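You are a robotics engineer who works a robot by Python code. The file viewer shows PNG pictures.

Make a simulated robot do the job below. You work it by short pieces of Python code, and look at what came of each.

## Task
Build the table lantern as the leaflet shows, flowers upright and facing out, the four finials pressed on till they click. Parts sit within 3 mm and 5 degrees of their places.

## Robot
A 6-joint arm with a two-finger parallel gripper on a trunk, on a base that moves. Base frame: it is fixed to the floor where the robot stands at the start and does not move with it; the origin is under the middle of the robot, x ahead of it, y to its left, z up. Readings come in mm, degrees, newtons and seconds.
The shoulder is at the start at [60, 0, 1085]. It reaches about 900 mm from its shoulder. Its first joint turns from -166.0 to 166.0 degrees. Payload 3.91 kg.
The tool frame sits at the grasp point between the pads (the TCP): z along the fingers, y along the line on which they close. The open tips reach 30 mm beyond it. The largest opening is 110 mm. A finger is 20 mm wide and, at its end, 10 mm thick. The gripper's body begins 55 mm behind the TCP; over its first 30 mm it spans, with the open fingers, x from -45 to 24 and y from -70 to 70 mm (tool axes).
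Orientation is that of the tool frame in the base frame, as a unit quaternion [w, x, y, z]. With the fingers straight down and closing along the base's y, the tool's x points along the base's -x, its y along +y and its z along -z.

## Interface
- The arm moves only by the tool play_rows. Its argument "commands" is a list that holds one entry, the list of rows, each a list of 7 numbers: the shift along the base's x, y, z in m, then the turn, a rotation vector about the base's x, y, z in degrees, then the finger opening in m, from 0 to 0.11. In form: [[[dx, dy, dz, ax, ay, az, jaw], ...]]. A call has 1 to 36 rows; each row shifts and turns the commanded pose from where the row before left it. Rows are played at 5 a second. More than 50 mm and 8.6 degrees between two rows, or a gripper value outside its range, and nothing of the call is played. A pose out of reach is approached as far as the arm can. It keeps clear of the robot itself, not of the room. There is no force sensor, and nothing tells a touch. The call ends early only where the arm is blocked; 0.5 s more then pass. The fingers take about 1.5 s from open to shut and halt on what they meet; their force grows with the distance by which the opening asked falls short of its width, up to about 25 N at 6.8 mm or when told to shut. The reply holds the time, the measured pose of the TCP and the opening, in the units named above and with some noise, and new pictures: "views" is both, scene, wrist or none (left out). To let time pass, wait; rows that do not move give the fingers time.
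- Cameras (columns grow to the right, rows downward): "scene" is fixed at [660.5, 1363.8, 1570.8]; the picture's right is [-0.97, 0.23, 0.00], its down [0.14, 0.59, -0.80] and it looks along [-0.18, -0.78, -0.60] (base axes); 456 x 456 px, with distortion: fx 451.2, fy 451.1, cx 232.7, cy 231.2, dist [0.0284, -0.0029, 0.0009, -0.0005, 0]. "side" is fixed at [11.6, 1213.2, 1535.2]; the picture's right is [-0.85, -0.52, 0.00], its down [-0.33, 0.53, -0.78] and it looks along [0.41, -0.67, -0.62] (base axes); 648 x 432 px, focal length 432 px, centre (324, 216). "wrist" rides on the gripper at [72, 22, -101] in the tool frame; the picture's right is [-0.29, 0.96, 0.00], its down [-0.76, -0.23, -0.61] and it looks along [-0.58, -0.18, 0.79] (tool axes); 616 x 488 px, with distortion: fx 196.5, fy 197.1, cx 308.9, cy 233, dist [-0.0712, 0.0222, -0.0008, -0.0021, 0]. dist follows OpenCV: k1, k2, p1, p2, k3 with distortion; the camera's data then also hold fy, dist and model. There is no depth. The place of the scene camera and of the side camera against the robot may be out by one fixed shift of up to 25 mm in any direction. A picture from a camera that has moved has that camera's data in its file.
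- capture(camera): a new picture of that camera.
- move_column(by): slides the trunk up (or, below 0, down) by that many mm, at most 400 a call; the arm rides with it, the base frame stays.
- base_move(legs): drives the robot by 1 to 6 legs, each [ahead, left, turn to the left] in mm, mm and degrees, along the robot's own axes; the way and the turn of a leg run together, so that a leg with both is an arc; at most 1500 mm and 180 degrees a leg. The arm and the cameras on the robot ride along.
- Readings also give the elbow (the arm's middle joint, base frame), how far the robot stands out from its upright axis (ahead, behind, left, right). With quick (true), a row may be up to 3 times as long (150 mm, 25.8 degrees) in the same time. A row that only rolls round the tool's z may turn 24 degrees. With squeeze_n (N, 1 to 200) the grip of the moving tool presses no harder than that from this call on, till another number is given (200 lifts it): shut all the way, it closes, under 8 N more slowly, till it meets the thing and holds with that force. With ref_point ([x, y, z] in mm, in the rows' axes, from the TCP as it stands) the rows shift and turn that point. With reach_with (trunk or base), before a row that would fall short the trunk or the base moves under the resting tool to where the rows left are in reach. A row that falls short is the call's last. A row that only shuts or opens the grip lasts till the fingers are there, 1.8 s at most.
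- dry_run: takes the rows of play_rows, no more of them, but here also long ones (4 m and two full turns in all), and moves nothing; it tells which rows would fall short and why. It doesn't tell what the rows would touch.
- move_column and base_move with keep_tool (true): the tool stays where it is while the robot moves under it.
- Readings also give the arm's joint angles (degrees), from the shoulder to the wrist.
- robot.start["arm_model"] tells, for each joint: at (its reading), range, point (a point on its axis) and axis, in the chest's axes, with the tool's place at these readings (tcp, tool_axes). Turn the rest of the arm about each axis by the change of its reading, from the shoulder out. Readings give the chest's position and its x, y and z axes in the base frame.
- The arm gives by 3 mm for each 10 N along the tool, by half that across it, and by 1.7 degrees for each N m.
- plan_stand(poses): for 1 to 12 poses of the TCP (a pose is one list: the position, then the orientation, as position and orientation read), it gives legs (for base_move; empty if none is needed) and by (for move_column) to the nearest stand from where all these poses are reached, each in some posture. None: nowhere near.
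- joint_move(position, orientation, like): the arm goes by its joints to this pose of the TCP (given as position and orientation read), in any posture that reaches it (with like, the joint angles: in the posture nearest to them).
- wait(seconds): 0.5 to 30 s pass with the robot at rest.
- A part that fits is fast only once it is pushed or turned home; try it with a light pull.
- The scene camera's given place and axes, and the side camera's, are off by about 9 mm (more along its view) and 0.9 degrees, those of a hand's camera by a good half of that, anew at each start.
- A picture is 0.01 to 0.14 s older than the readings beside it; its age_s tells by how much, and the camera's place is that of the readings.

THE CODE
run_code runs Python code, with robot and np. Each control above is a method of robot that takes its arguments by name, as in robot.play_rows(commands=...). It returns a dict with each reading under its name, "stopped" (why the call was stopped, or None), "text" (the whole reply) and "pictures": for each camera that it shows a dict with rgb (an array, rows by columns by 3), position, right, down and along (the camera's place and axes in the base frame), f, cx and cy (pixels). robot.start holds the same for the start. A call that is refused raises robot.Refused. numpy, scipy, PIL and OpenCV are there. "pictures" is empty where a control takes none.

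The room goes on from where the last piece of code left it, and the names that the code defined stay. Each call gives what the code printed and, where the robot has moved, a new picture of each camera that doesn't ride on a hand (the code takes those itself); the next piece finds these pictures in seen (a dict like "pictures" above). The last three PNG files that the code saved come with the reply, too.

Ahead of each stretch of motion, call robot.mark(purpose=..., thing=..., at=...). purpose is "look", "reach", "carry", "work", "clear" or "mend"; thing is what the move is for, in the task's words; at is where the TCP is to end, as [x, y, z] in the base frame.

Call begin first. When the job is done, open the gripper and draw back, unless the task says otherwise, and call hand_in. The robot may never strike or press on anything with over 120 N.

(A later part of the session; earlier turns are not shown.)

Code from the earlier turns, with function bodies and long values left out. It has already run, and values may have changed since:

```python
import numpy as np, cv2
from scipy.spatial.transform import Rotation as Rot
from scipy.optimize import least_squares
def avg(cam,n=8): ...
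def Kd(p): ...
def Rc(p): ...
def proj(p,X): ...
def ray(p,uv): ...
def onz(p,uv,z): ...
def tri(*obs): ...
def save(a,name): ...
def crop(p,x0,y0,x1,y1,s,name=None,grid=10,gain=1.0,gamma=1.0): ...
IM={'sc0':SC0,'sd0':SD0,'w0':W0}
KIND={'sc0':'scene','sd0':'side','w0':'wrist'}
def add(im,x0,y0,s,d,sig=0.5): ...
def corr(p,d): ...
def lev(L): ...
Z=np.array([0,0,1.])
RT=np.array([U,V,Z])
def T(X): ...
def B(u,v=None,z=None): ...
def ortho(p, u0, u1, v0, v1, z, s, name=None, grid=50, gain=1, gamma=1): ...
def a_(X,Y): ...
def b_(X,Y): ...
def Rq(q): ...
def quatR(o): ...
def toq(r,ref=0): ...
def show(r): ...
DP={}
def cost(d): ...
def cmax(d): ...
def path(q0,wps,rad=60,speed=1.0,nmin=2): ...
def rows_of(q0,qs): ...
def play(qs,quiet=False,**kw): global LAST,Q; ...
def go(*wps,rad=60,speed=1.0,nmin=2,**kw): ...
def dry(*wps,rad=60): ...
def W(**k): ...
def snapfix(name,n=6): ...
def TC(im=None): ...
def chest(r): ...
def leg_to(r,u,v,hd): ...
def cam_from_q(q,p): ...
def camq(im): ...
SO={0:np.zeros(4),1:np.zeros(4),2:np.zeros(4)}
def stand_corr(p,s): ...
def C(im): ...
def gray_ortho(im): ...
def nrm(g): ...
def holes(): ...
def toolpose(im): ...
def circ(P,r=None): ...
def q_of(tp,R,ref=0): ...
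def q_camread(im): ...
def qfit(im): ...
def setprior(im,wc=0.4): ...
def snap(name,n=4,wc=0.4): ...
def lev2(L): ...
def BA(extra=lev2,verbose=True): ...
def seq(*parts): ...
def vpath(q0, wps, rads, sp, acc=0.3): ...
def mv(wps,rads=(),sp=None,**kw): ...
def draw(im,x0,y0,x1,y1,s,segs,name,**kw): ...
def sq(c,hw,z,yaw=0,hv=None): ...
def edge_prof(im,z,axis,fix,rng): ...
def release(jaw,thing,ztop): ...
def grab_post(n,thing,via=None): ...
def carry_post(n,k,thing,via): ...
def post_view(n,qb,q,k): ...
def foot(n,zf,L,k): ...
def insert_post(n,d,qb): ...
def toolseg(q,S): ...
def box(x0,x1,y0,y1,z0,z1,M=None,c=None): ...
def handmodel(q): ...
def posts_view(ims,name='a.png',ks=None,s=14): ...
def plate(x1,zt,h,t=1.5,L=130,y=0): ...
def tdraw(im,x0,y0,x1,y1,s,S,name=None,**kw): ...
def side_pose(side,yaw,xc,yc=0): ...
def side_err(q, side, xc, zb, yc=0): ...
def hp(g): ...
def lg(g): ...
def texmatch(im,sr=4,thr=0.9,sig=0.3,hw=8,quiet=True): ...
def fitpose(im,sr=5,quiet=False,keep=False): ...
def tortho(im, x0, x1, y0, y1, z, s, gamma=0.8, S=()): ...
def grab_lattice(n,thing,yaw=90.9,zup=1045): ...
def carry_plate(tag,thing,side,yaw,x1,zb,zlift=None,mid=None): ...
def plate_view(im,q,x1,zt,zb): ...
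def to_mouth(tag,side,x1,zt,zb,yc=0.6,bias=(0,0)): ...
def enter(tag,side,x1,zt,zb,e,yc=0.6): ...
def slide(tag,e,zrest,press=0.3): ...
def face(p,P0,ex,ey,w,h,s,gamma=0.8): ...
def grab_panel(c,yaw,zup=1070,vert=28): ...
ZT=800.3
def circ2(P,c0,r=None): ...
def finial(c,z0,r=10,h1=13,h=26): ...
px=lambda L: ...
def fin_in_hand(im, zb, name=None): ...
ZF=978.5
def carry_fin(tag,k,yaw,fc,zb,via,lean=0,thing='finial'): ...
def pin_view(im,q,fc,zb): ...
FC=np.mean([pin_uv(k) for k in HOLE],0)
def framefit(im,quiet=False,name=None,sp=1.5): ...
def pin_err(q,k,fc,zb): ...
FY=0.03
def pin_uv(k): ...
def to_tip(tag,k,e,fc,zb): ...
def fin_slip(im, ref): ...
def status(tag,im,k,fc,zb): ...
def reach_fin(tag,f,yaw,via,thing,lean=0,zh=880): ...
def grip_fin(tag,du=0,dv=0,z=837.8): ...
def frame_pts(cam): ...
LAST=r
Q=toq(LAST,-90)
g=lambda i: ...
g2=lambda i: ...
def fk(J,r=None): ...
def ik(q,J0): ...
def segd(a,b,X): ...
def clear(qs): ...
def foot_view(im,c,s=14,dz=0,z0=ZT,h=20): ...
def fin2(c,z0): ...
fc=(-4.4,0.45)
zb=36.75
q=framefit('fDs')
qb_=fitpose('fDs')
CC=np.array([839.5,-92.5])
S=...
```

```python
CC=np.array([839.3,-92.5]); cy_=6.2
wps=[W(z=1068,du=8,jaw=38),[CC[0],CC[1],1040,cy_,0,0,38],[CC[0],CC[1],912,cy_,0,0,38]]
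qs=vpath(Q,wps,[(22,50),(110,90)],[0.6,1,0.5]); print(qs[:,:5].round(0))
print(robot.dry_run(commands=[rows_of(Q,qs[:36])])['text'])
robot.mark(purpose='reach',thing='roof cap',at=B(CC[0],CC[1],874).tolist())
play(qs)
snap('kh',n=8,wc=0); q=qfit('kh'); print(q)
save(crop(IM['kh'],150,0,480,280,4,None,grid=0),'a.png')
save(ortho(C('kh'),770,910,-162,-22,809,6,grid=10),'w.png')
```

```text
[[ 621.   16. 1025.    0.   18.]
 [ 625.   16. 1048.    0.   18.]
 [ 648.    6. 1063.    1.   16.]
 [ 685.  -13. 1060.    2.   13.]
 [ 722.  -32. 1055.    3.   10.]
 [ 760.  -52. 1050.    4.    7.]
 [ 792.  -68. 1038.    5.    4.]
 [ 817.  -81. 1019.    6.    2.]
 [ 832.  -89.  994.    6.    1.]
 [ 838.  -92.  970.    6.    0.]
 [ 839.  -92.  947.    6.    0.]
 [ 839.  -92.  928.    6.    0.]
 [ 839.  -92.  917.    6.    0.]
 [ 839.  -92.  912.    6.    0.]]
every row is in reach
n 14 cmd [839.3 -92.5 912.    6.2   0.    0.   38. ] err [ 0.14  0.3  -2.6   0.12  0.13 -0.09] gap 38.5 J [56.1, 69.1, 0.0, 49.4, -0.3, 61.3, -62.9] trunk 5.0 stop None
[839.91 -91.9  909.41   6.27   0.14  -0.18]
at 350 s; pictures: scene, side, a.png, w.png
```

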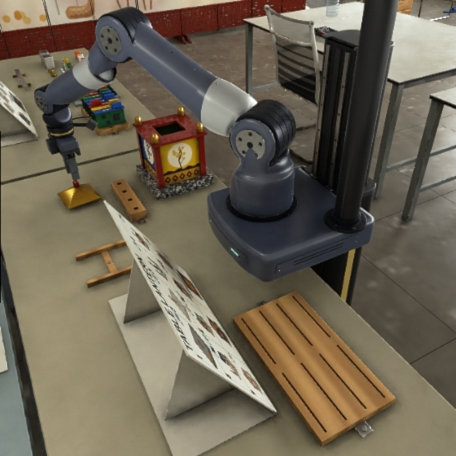

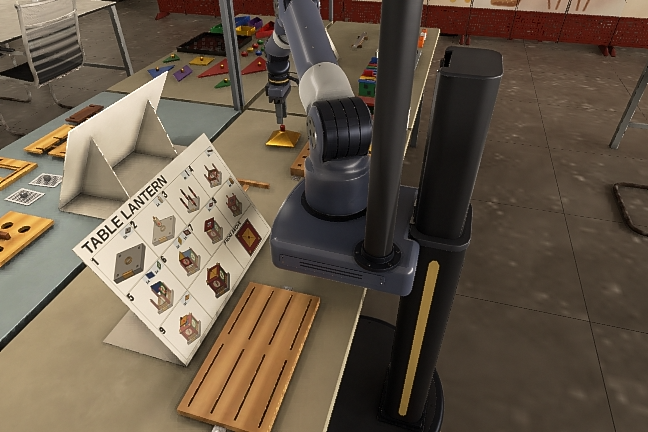

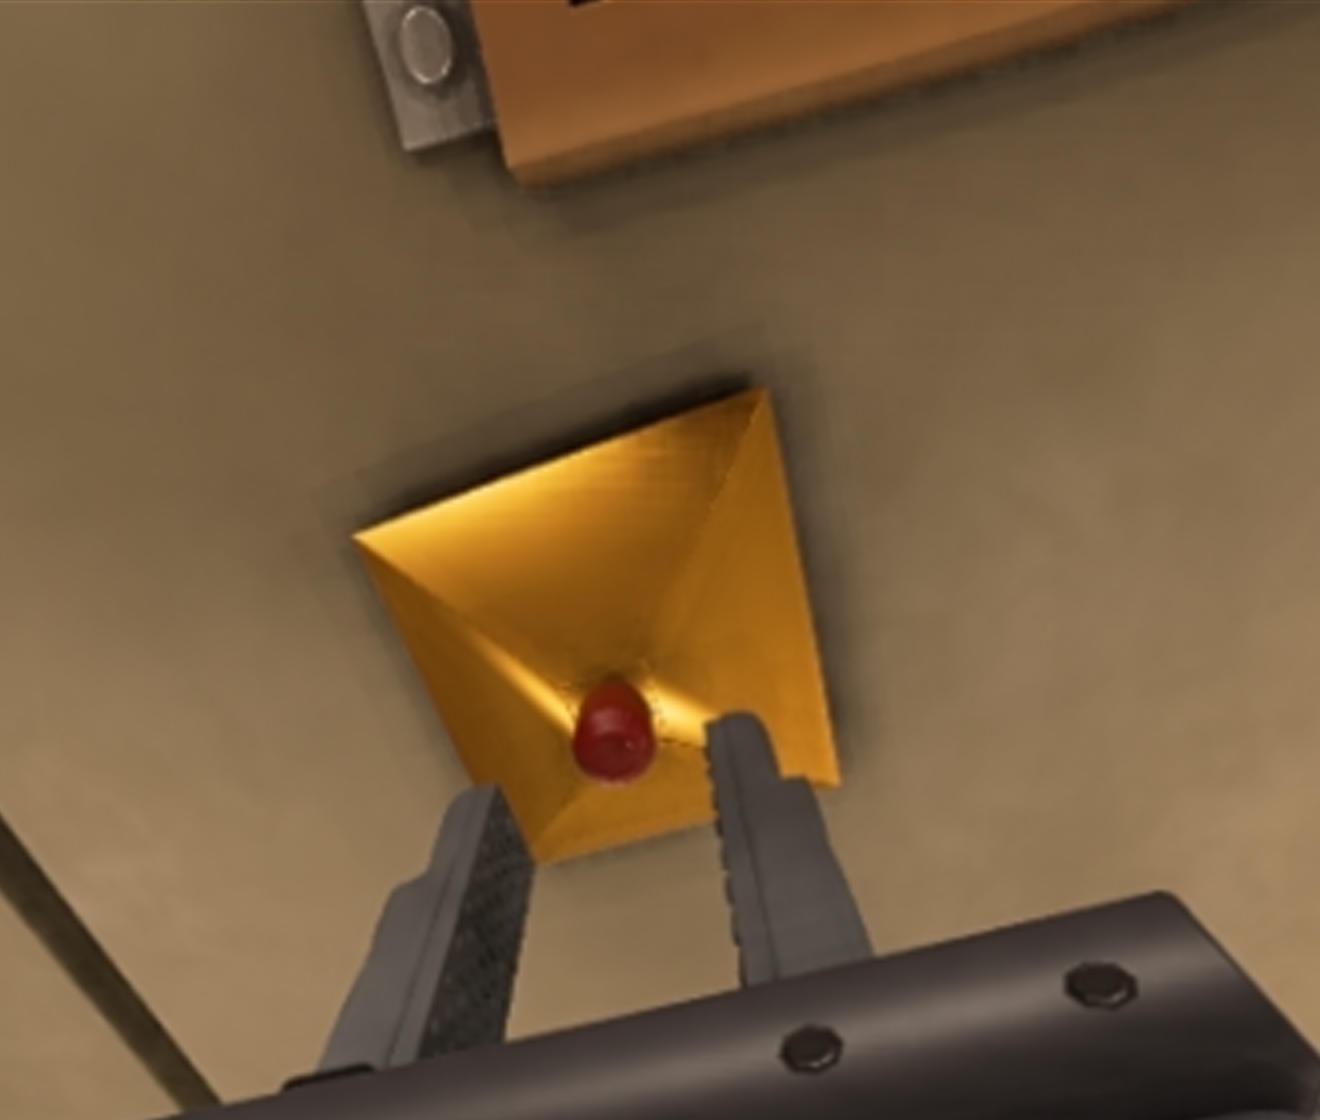

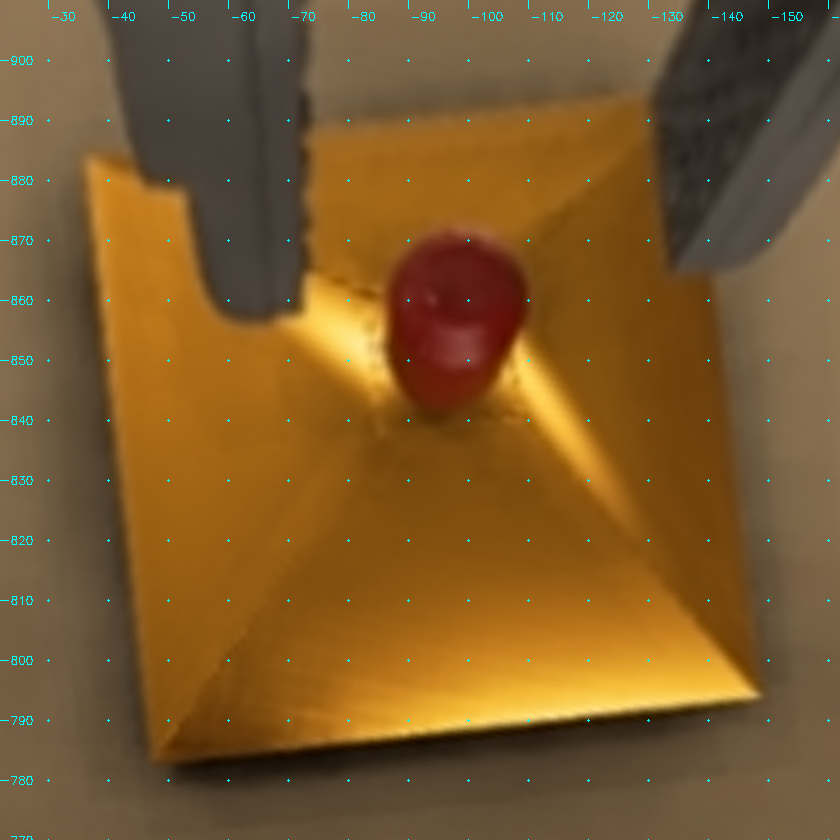

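```python
def cap_pts(x,n=17):
    cu,cv,z,yw,hw=x[:5]; tx,ty=(x[5:7] if len(x)>5 else (0,0)); R=Rot.from_euler('ZYX',[yw,ty,tx],degrees=True).as_matrix(); P=[];N=[]
    for ax in (0,1):
        for s in (-1,1):
            for t in np.linspace(-.9,.9,n):
                p=np.zeros(3); p[ax]=s*hw; p[1-ax]=t*hw; nn=np.zeros(3); nn[ax]=s; P.append(R@p+[cu,cv,z]); N.append(R@nn)
    return B(np.array(P)),B(np.array(N))
def cap_edges(im,x,sr,feat=None):
    rgb=IM[im]['rgb'].astype(np.float32); f=(rgb[...,0]-rgb[...,2]) if feat is None else feat(rgb); p=C(im); P,N=cap_pts(x)
    uv=proj(p,P); tang=proj(p,P+np.cross(N,Z))-uv; n=np.c_[-tang[:,1],tang[:,0]]; n/=np.linalg.norm(n,axis=1,keepdims=True); n*=np.sign(np.sum(n*(proj(p,P+N)-uv),1))[:,None]
    t=np.arange(-sr-2,sr+2.01,0.1); X=(uv[:,None,:]+t[None,:,None]*n[:,None,:]).astype(np.float32)
    pr=cv2.remap(f,X[...,0],X[...,1],cv2.INTER_CUBIC); g_=-np.gradient(cv2.GaussianBlur(pr,(21,1),4,sigmaY=0.01),axis=1)*10; j=g_[:,20:-20].argmax(1)+20; ii=np.arange(len(j))
    good=(g_[ii,j]>8)&(j>20)&(j<len(t)-21); return uv+t[j][:,None]*n,n,good
def cap_fit(ims,x0,free,srs=(4,2),feat=None,name=None):
    x=np.array(x0,float); free=list(free)
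    for sr in srs:
        E=[cap_edges(im,x,sr,feat) for im in ims]
        def fn(y):
            xx=x.copy(); xx[free]=y; P,_=cap_pts(xx); return np.concatenate([np.sum((proj(C(im),P[gd])-m[gd])*n[gd],1)/.25 for im,(m,n,gd) in zip(ims,E)])
        s=least_squares(fn,x[free],loss='cauchy',f_scale=1.5); x[free]=s.x
    print('cap',x.round(2),'n',[e_[2].sum() for e_ in E],'med',np.median(np.abs(s.fun*.25)).round(2))
    if name:
        o=crop(IM[ims[-1]],150,0,480,280,4,None,grid=0)
        for p_ in E[-1][0][E[-1][2]]: cv2.circle(o,tuple(((p_-[150,0])*4).round().astype(int)),3,(0,255,0),-1)
        save(o,name)
    return x
SO[3]=np.array([0,0,1.3,0.]); DP.pop('kh',None); framefit('D0',quiet=True,sp=3)
x=cap_fit(['D0','kh'],[839.3,-92.5,809,6.2,51],range(5),name='a.png')
cap_fit(['kh'],x,[0,1,3,4]); cap_fit(['D0'],x,[0,1,3,4])
for z in (808.3,810.3,812.3): x2=x.copy(); x2[2]=z; cap_fit(['kh'],x2,[0,1,3,4]); cap_fit(['D0'],x2,[0,1,3,4])
print(qfit('kh'))
S=[[[*(x[:2]+r*np.array([np.cos(t),np.sin(t)])),z] for t in np.linspace(0,2*np.pi,25)] for z,r in ((840,7),(856,9),(864,5))]+[sq(x[:2],10,840,x[3])]
save(np.hstack([draw('kh',284,160,324,204,14,[],None),draw('kh',284,160,324,204,14,S,None)]),'w.png')
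```

```text
cap [838.91 -92.36 810.29   6.29  50.95] n [np.int64(68), np.int64(57)] med 0.18
cap [838.7  -92.27 810.29   6.39  50.89] n [np.int64(56)] med 0.1
cap [839.76 -92.5  810.29   6.1   51.1 ] n [np.int64(68)] med 0.17
cap [839.35 -92.45 808.3    6.38  51.37] n [np.int64(56)] med 0.09
cap [840.24 -93.08 808.3    6.12  51.38] n [np.int64(68)] med 0.13
cap [838.68 -92.27 810.3    6.38  50.87] n [np.int64(56)] med 0.09
cap [839.74 -92.5  810.3    6.08  51.08] n [np.int64(68)] med 0.15
cap [838.04 -92.08 812.3    6.36  50.37] n [np.int64(56)] med 0.09
cap [839.18 -91.92 812.3    6.07  50.83] n [np.int64(68)] med 0.12
[839.91 -91.9  910.71   6.27   0.14  -0.18]
at 350 s; pictures: a.png, w.png
```

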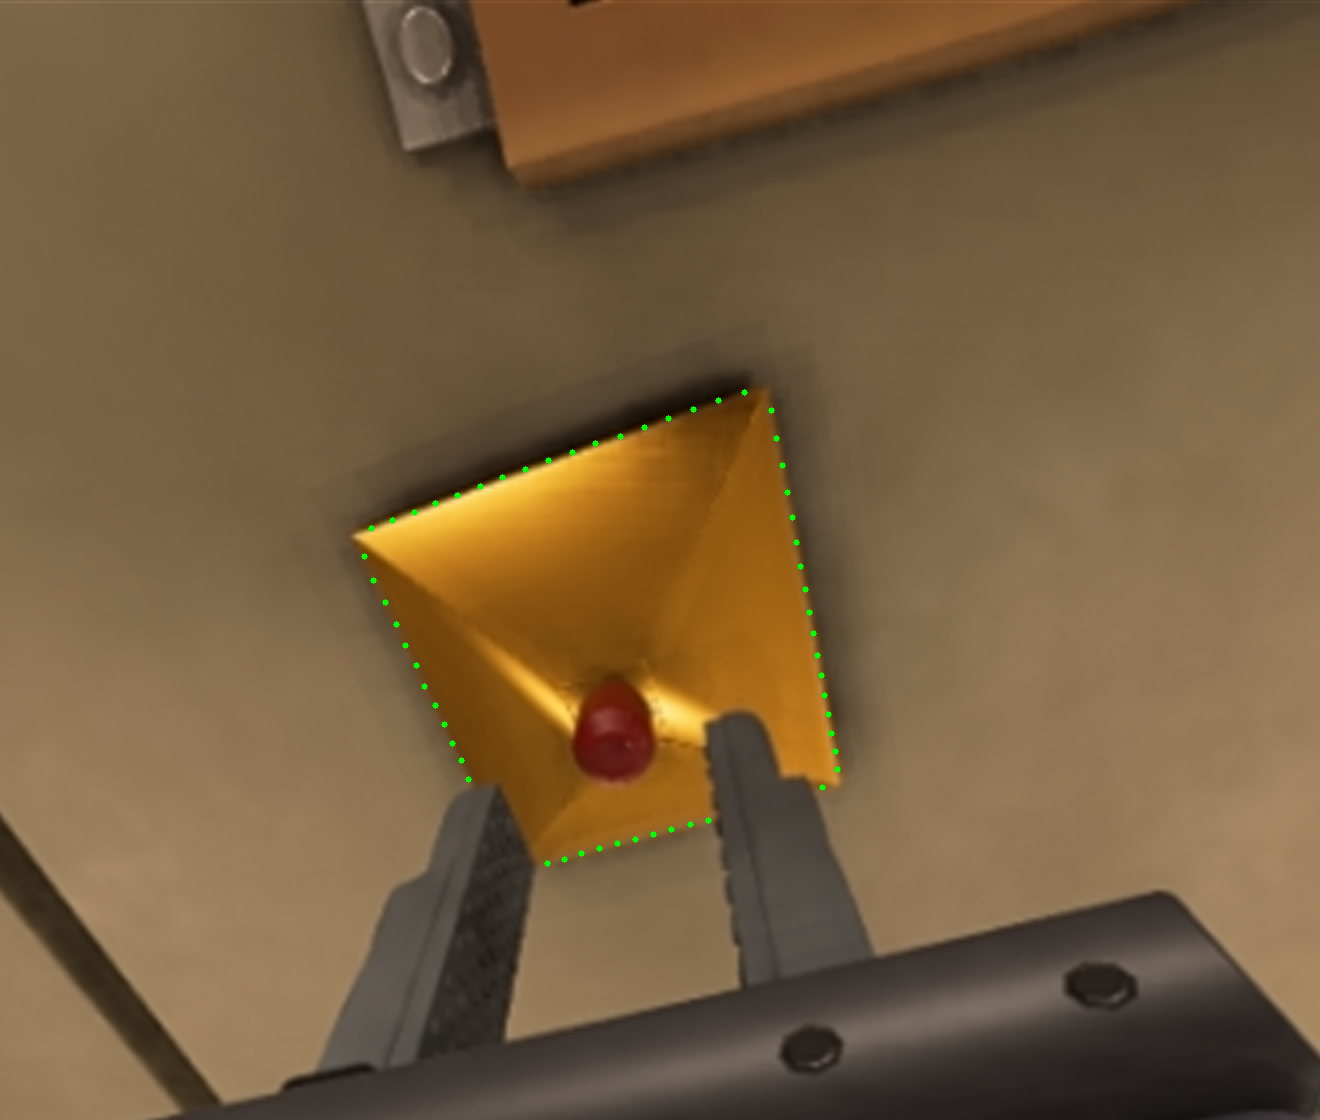

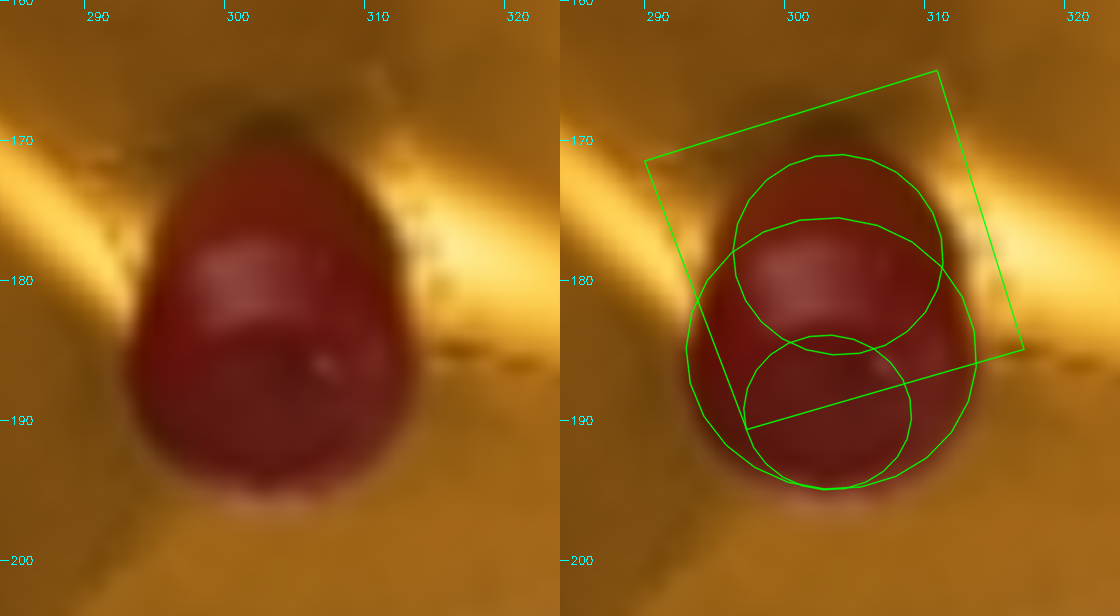

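```python
mv([W(z=876,jaw=34,du=-1.0,dv=-0.4)],[],[0.3])
snap('ka',n=6,wc=0); qa=qfit('ka'); xa=cap_fit(['ka'],x,[0,1,3,4]); print(qa)
play([W(jaw=0)],quiet=True); print('gap',LAST['finger_gap'])
snap('kb',n=6,wc=0); qb=qfit('kb'); xb=cap_fit(['kb'],x,[0,1,2,3],name='a.png'); print(qb)
xb2=cap_fit(['kb'],xb,[0,1,2,3,5,6] if 0 else [0,1,3,4])
print('cap in tool',(RT@Rq(qb)).T@(xb[:3]-qb[:3]),xb[3]-qb[3])
```

```text
n 4 cmd [838.3 -92.9 876.    6.2   0.    0.   34. ] err [ 0.85 -0.37 -2.2   0.12  0.25 -0.07] gap 34.1 J [56.1, 73.1, 0.0, 48.1, -0.3, 58.7, -62.9] trunk 5.0 stop None
cap [839.9  -92.83 810.29   6.38  51.39] n [np.int64(54)] med 0.09
[839.67 -92.77 874.96   6.26   0.17  -0.11]
gap 16.8
cap [839.38 -92.64 811.68   6.34  50.95] n [np.int64(54)] med 0.12
[839.28 -93.1  875.19   6.26   0.18  -0.03]
cap [839.37 -92.64 811.68   6.33  50.94] n [np.int64(54)] med 0.11
cap in tool [-0.34  0.48 63.5 ] 0.07900955611940041
at 352 s; pictures: scene, side, a.png
```

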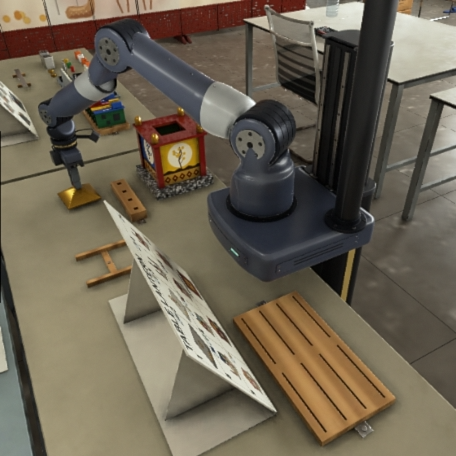

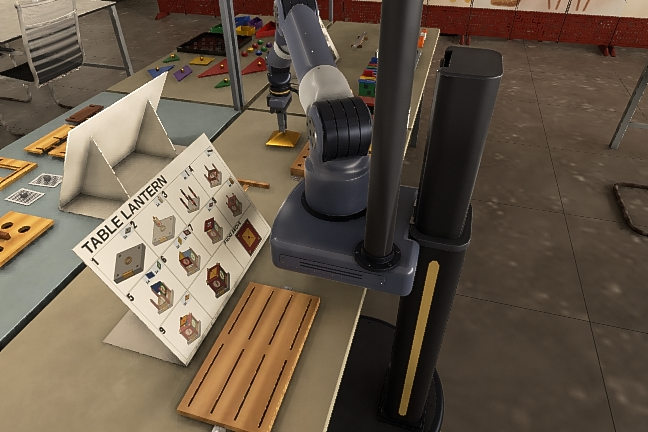

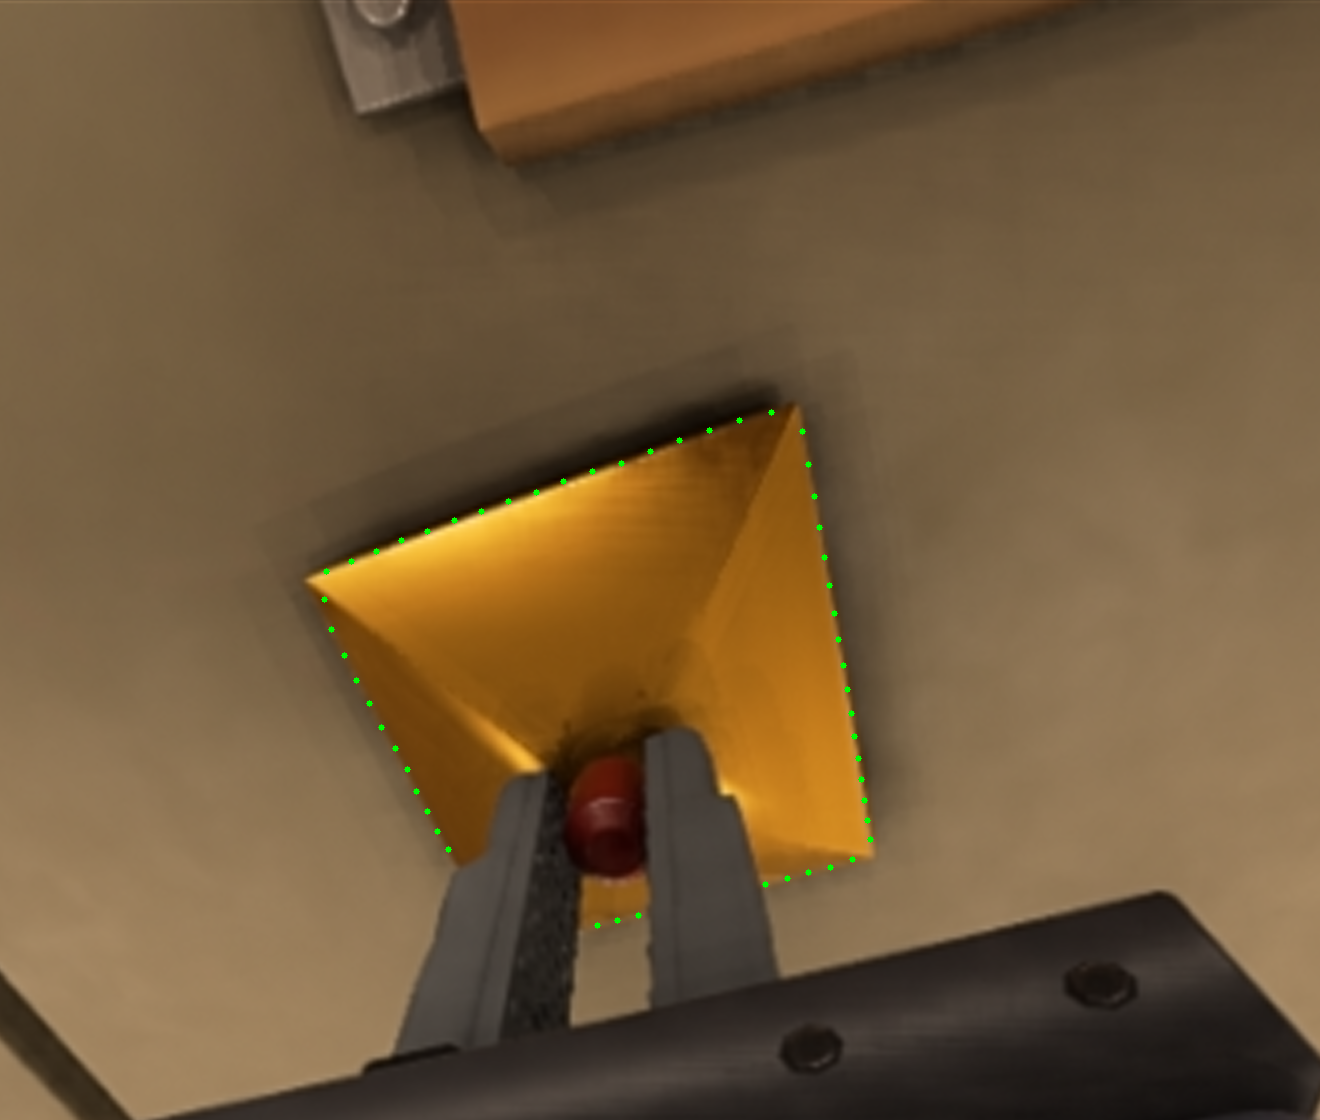

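```python
ct=np.array([-0.3,0.5,64.0]); off=RT@Rq([0,0,0,0,0,0])@ct; e=FC-off[:2]
wps=[W(z=1125),[*e,1120,-0.1,0,0,0],[*e,1070,-0.1,0,0,0]]
qs=vpath(Q,wps,[(130,110),(70,28)],[0.7,1,0.25]); print(qs[:,:4].round(0))
robot.mark(purpose='carry',thing='roof cap',at=B(e[0],e[1],ZF+ct[2]).tolist())
play(qs)
snap('kc',n=8,wc=0); q=framefit('kc',name='w.png',sp=2)
P=q[:3]+RT@Rq(q)@ct
gf=lambda rgb:rgb[...,1]-0.5*rgb[...,2]
xc=cap_fit(['kc'],[*P,q[3]+.08,50.95],[0,1,2,3],feat=gf,name='a.png'); print('cap in tool',(RT@Rq(q)).T@(xc[:3]-q[:3]),xc[3]-q[3],'err',FC-xc[:2],FC-P[:2],P[2]-ZF)
```

```text
[[ 838.  -93.  888.    6.]
 [ 838.  -93.  912.    6.]
 [ 838.  -93.  942.    6.]
 [ 838.  -93.  972.    6.]
 [ 838.  -93. 1003.    6.]
 [ 835.  -93. 1034.    6.]
 [ 826.  -91. 1067.    6.]
 [ 807.  -89. 1096.    6.]
 [ 774.  -84. 1117.    5.]
 [ 734.  -79. 1123.    4.]
 [ 691.  -73. 1123.    3.]
 [ 648.  -68. 1122.    2.]
 [ 608.  -62. 1121.    1.]
 [ 576.  -58. 1118.    1.]
 [ 553.  -55. 1110.    0.]
 [ 543.  -54. 1096.   -0.]
 [ 543.  -54. 1085.   -0.]
 [ 543.  -54. 1075.   -0.]
 [ 543.  -54. 1070.   -0.]]
n 19 cmd [ 542.7  -53.7 1070.    -0.1    0.     0.     0. ] err [-1.04  0.9  -2.1   0.27 -0.13  0.1 ] gap 16.8 J [84.9, 36.1, 0.0, 81.7, 0.3, 62.2, -85.9] trunk 5.0 stop None
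kc n 88 med 0.1 fit [ 542.17  -52.26 1069.31   -0.09   -0.17    0.18] -cmd [-0.56  1.44 -0.69  0.01 -0.17  0.18] -prior [0.58 0.43 2.26]
cap [ 542.69  -51.54 1006.54   -0.03   50.95] n [np.int64(56)] med 0.11
cap in tool [-0.33  0.52 62.78] 0.06506754587914171 err [ 0.34 -1.66] [ 0.37 -1.65] 26.81438886497699
at 356 s; pictures: scene, side, w.png, a.png
```

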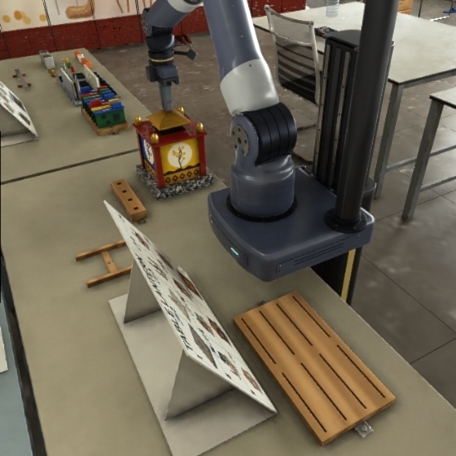

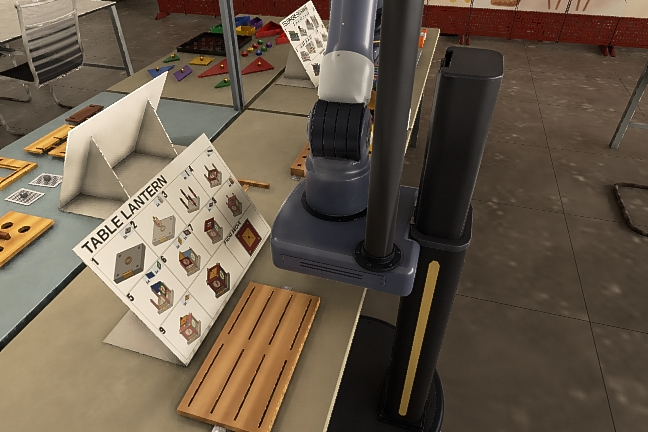

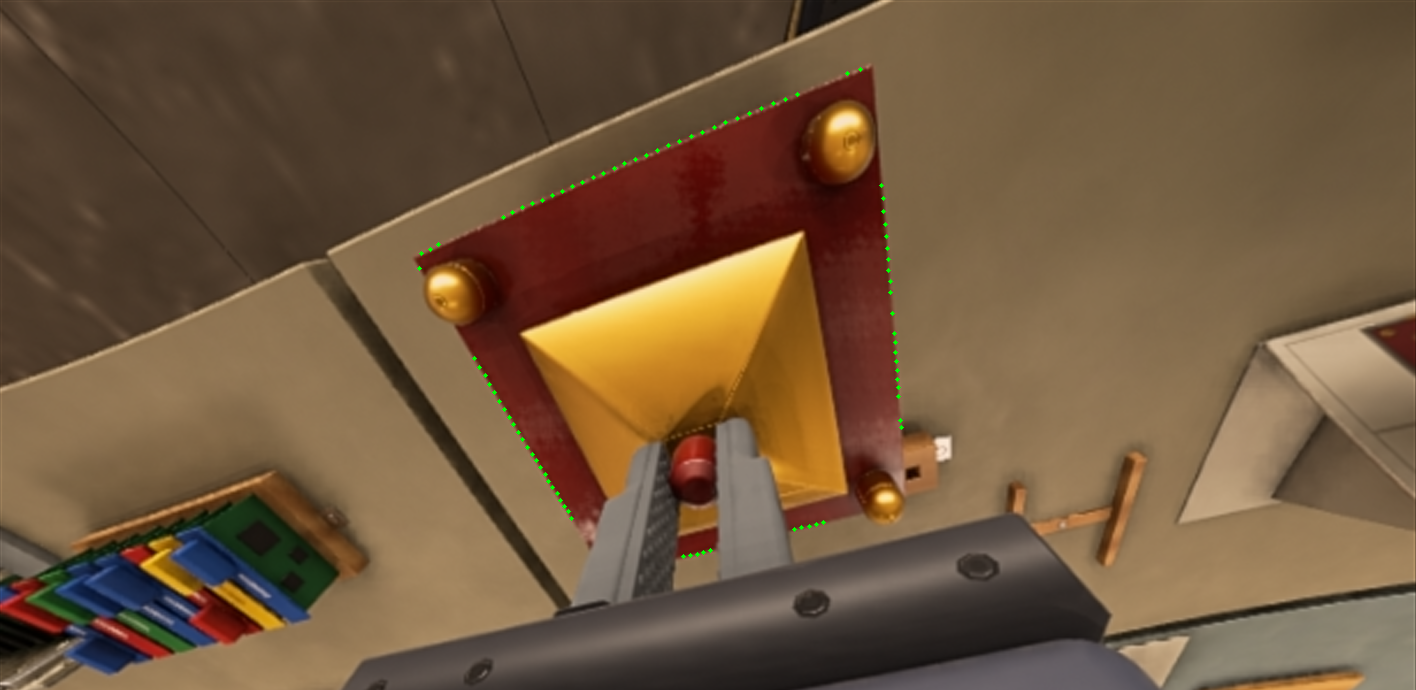

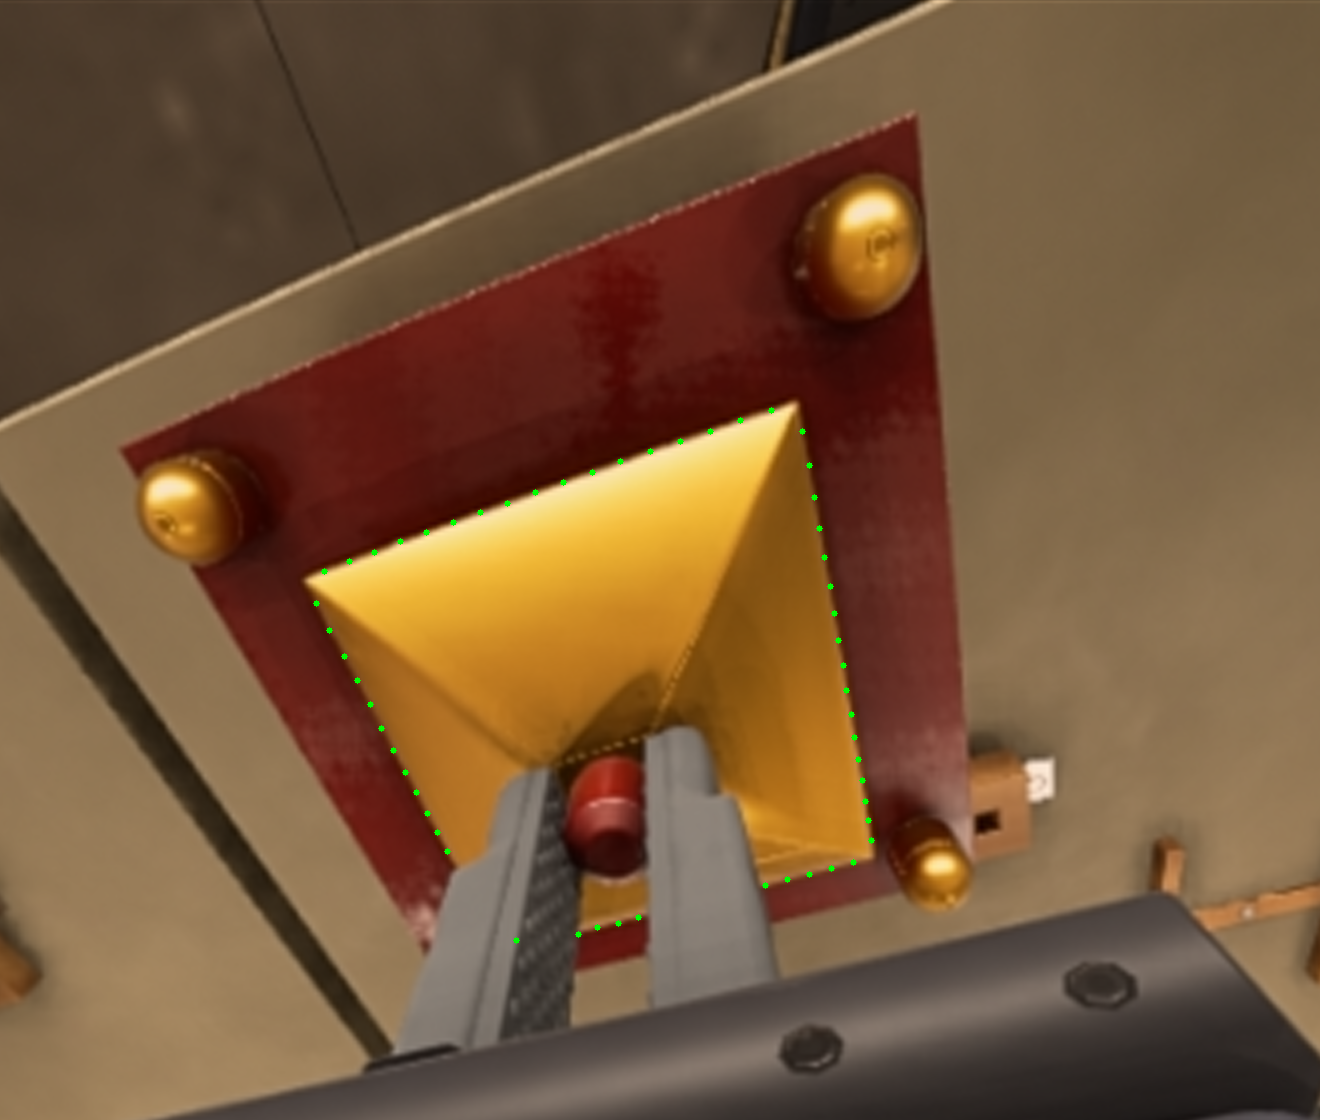

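```python
ct=np.array([-0.7,0.45,64.5])
def cap_status(im):
    snap(im,n=6,wc=0); q=framefit(im,quiet=True,sp=2); P=q[:3]+RT@Rq(q)@ct
    xc=cap_fit([im],[*P,q[3]+.08,50.95],[0,1,2,3],feat=gf)
    print(im,'fit-cmd',(q-Q[:6]).round(2),'cap in tool',((RT@Rq(q)).T@(xc[:3]-q[:3])).round(2),'err',(FC-P[:2]).round(2),'edge above frame',round(P[2]-ZF,2),'yaw',round(xc[3]-FY,2)); return q,FC-P[:2],P[2]-ZF
play([W(z=z,dv=-1.2) for z in (1067,1063,1059.5,1057.5)])
q,e,gz=cap_status('kd')
```

```text
n 4 cmd [ 542.7  -54.9 1057.5   -0.1    0.     0.     0. ] err [ 0.17  0.43 -2.7   0.27 -0.13  0.1 ] gap 16.8 J [84.9, 37.5, 0.0, 81.9, 0.3, 60.6, -85.8] trunk 5.0 stop None
cap [543.19 -53.61 993.64  -0.02  50.95] n [np.int64(56)] med 0.1
kd fit-cmd [-0.12  0.66 -1.14  0.03 -0.25  0.12] cap in tool [-0.31  0.5  62.73] err [-0.56  0.46] edge above frame 13.37 yaw -0.05
at 357 s; pictures: scene, side
```

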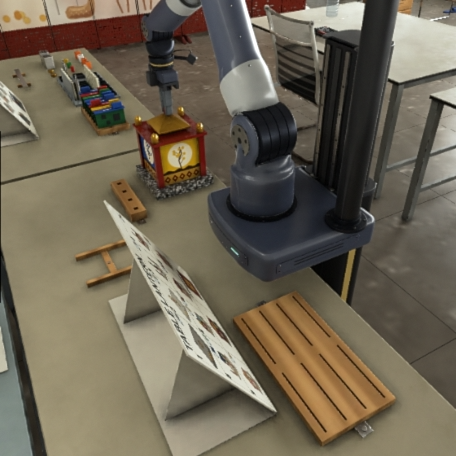

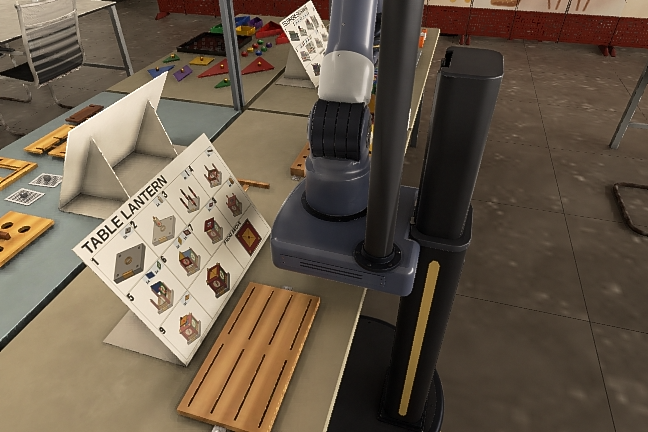

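```python
play([W(z=z,du=-.2,dv=.2) for z in (1055,1052,1049,1046,1044,1043)])
q,e,gz=cap_status('ke')
save(crop(IM['ke'],150,0,480,280,4,None,grid=0),'a.png')
```

```text
n 6 cmd [ 542.5  -54.7 1043.    -0.1    0.     0.     0. ] err [-1.22 -0.68  2.4   0.27  0.    0.  ] gap 16.8 J [84.8, 38.6, 0.0, 82.3, 0.1, 59.1, -85.7] trunk 5.0 stop None
cap [542.86 -53.65 983.04   0.08  50.95] n [np.int64(57)] med 0.1
ke fit-cmd [ 0.25  0.93  2.86  0.06  0.03 -0.2 ] cap in tool [-0.12  0.35 62.82] err [-0.42  0.35] edge above frame 2.86 yaw 0.05
at 358 s; pictures: scene, side, a.png
```

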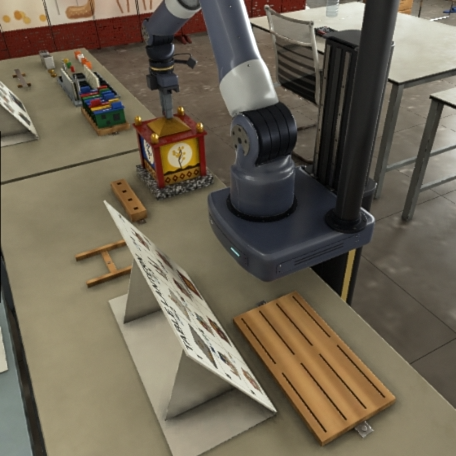

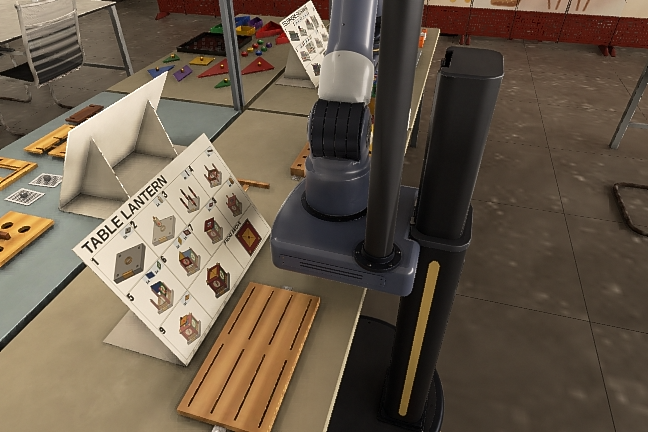

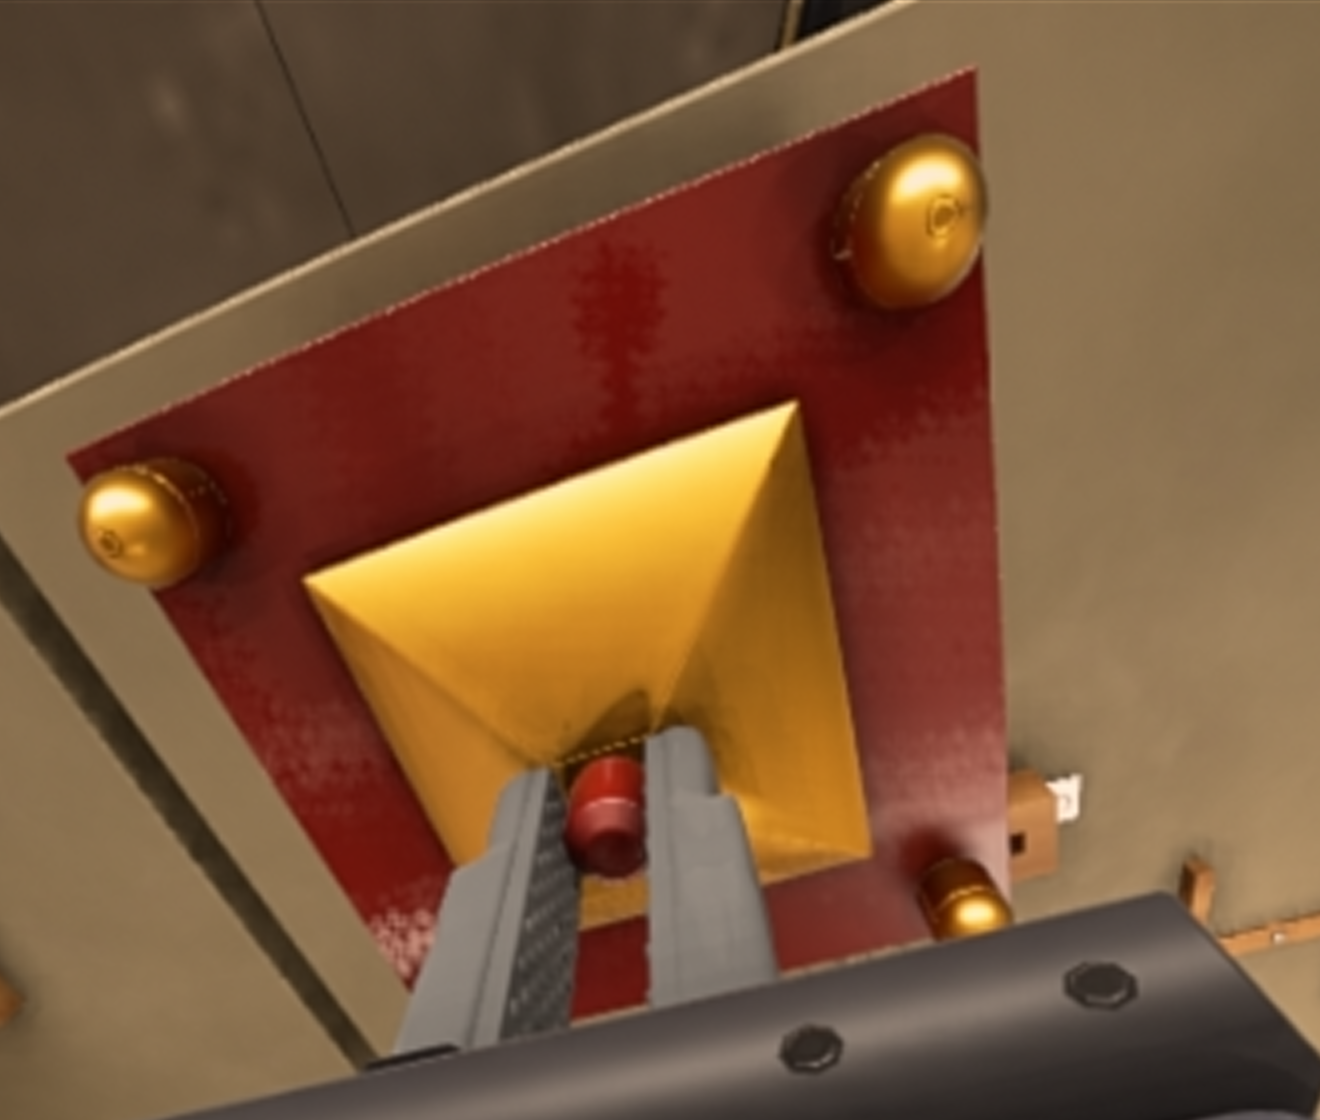

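```python
xx=np.array([839.5,-92.5,810.8,6.3,51.0])
res=[]
for im in IM:
    if KIND[im]!='wrist' or im[0]=='k': continue
    try: p=C(im)
    except Exception: continue
    c=(B(xx[:3])-p['position'])@Rc(p).T
    if c[2]<=0 or np.hypot(c[0],c[1])>1.8*c[2]: continue
    uv=proj(p,B(xx[:3])[None])[0]; cp=T(p['position']); d=np.linalg.norm(cp-xx[:3]); el=np.degrees(np.arcsin((cp[2]-xx[2])/d))
    if 30<uv[0]<590 and 20<uv[1]<250-(uv[0]-300)*.2: res.append((round(np.cos(np.radians(el))/d*1000,2),im,uv.round(0),round(d),round(el)))
res.sort(key=lambda t:-t[0]); print(res[:14])
o=[]
for r_ in res[:24:4]:
    x0,y0=(r_[2]-[40,40]).astype(int); x0=min(max(x0,0),616-80); y0=max(y0,0)
    o.append((255*(crop(IM[r_[1]],x0,y0,x0+80,y0+80,6,None,grid=0)/255.)**.7).astype(np.uint8))
while len(o)<6: o.append(o[-1]*0)
save(np.vstack([np.hstack(o[:3]),np.hstack(o[3:6])]),'w.png')
```

```text
[(np.float64(2.67), 'L1l', array([ 98., 211.]), 309, 34), (np.float64(2.66), 'L1k', array([ 99., 211.]), 309, 35), (np.float64(2.01), 'p3a', array([257., 250.]), 350, 45), (np.float64(2.01), 'p3b', array([257., 250.]), 349, 45), (np.float64(2.0), 'p4a', array([231., 256.]), 375, 41), (np.float64(2.0), 'p4b', array([232., 256.]), 375, 41), (np.float64(1.99), 'p2a', array([285., 242.]), 329, 49), (np.float64(1.99), 'p2b', array([286., 242.]), 330, 49), (np.float64(1.96), 'p1a', array([316., 234.]), 316, 52), (np.float64(1.96), 'p1b', array([316., 235.]), 315, 52), (np.float64(1.87), 'Bk', array([484., 133.]), 349, 49), (np.float64(1.67), 'L1j', array([163., 170.]), 392, 49), (np.float64(1.62), 'L2j', array([100., 194.]), 493, 37), (np.float64(1.58), 'Fd', array([574.,  91.]), 471, 42)]
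at 358 s; pictures: w.png
```

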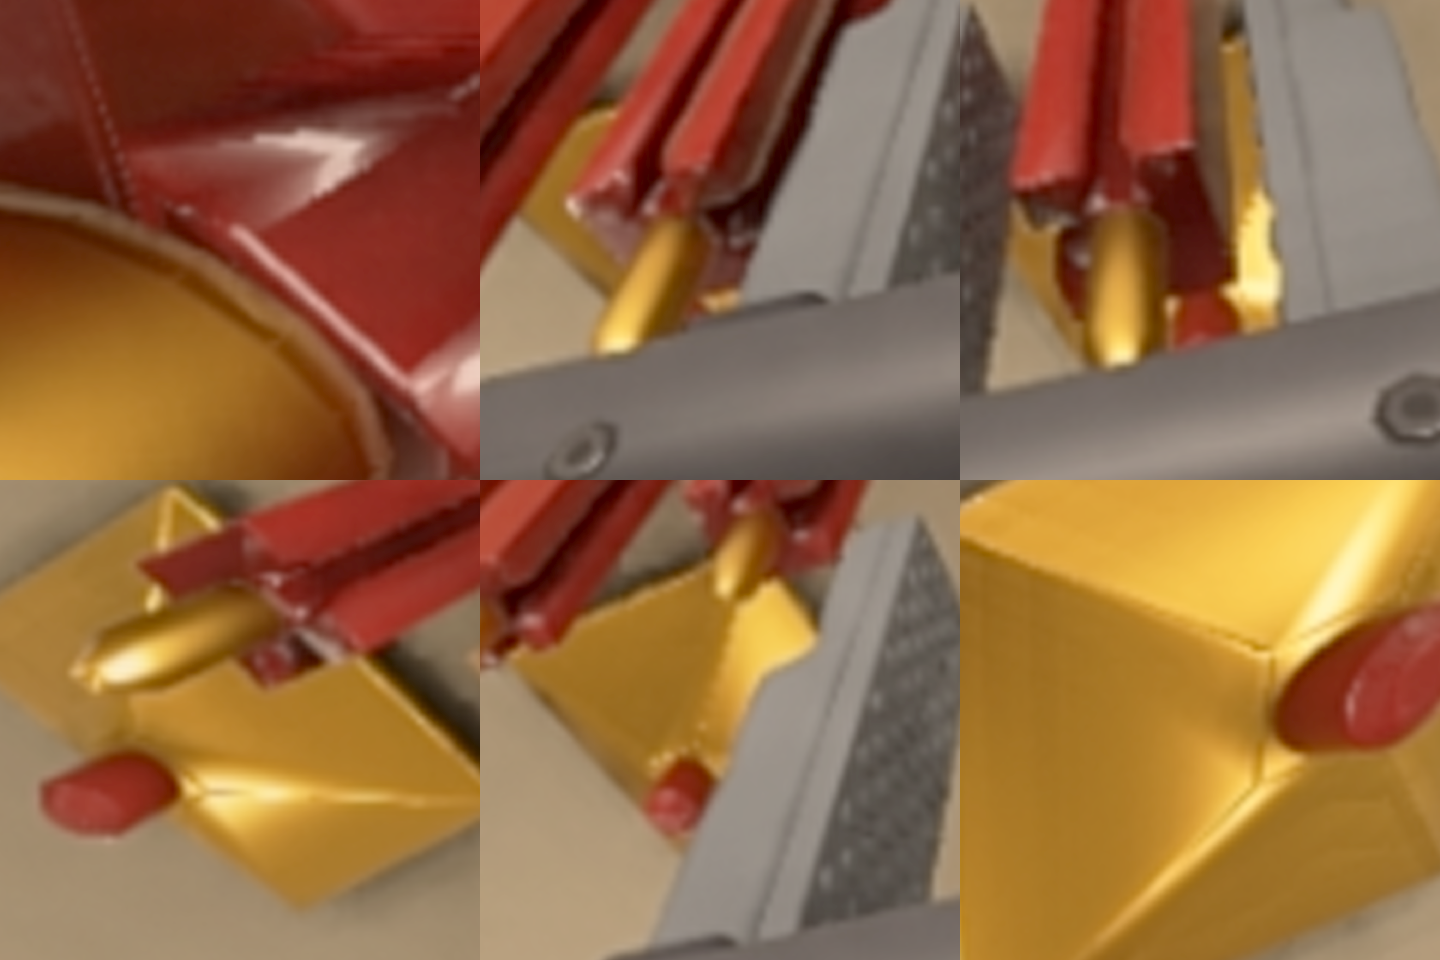

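```python
print([(r_[1],r_[3],r_[4]) for r_ in res])
o=[]
for nm in ['Bk','Fd','L2j','L1j','fBt','fBs']:
    p=C(nm); uv=proj(p,B(np.array([[790,-97,809.]])))[0]
    x0,y0=(uv-[40,40]).astype(int); x0=min(max(x0,0),616-80); y0=max(y0,0)
    o.append((255*(crop(IM[nm],x0,y0,x0+80,y0+80,6,None,grid=0)/255.)**.7).astype(np.uint8))
save(np.vstack([np.hstack(o[:3]),np.hstack(o[3:6])]),'w.png')
```

```text
[('L1l', 309, 34), ('L1k', 309, 35), ('p3a', 350, 45), ('p3b', 349, 45), ('p4a', 375, 41), ('p4b', 375, 41), ('p2a', 329, 49), ('p2b', 330, 49), ('p1a', 316, 52), ('p1b', 315, 52), ('Bk', 349, 49), ('L1j', 392, 49), ('L2j', 493, 37), ('Fd', 471, 42), ('w9b', 426, 49), ('L1i', 409, 51), ('w9', 427, 49), ('L2i', 506, 39), ('w9c', 430, 49), ('fAp', 367, 56), ('fAf', 369, 57), ('fAg', 369, 56), ('fAq', 370, 57), ('fAr', 369, 57), ('fAe', 373, 57), ('L2h', 524, 41), ('Rj', 500, 45), ('fAd', 383, 58), ('L1h', 429, 54), ('Ri', 517, 46), ('fBt', 510, 48), ('Bj', 418, 57), ('Rh', 536, 48), ('fAc', 405, 60), ('w5', 447, 58), ('Bi', 440, 59), ('Bh', 460, 60), ('w1', 667, 50), ('D0', 406, 68)]
at 358 s; pictures: w.png
```

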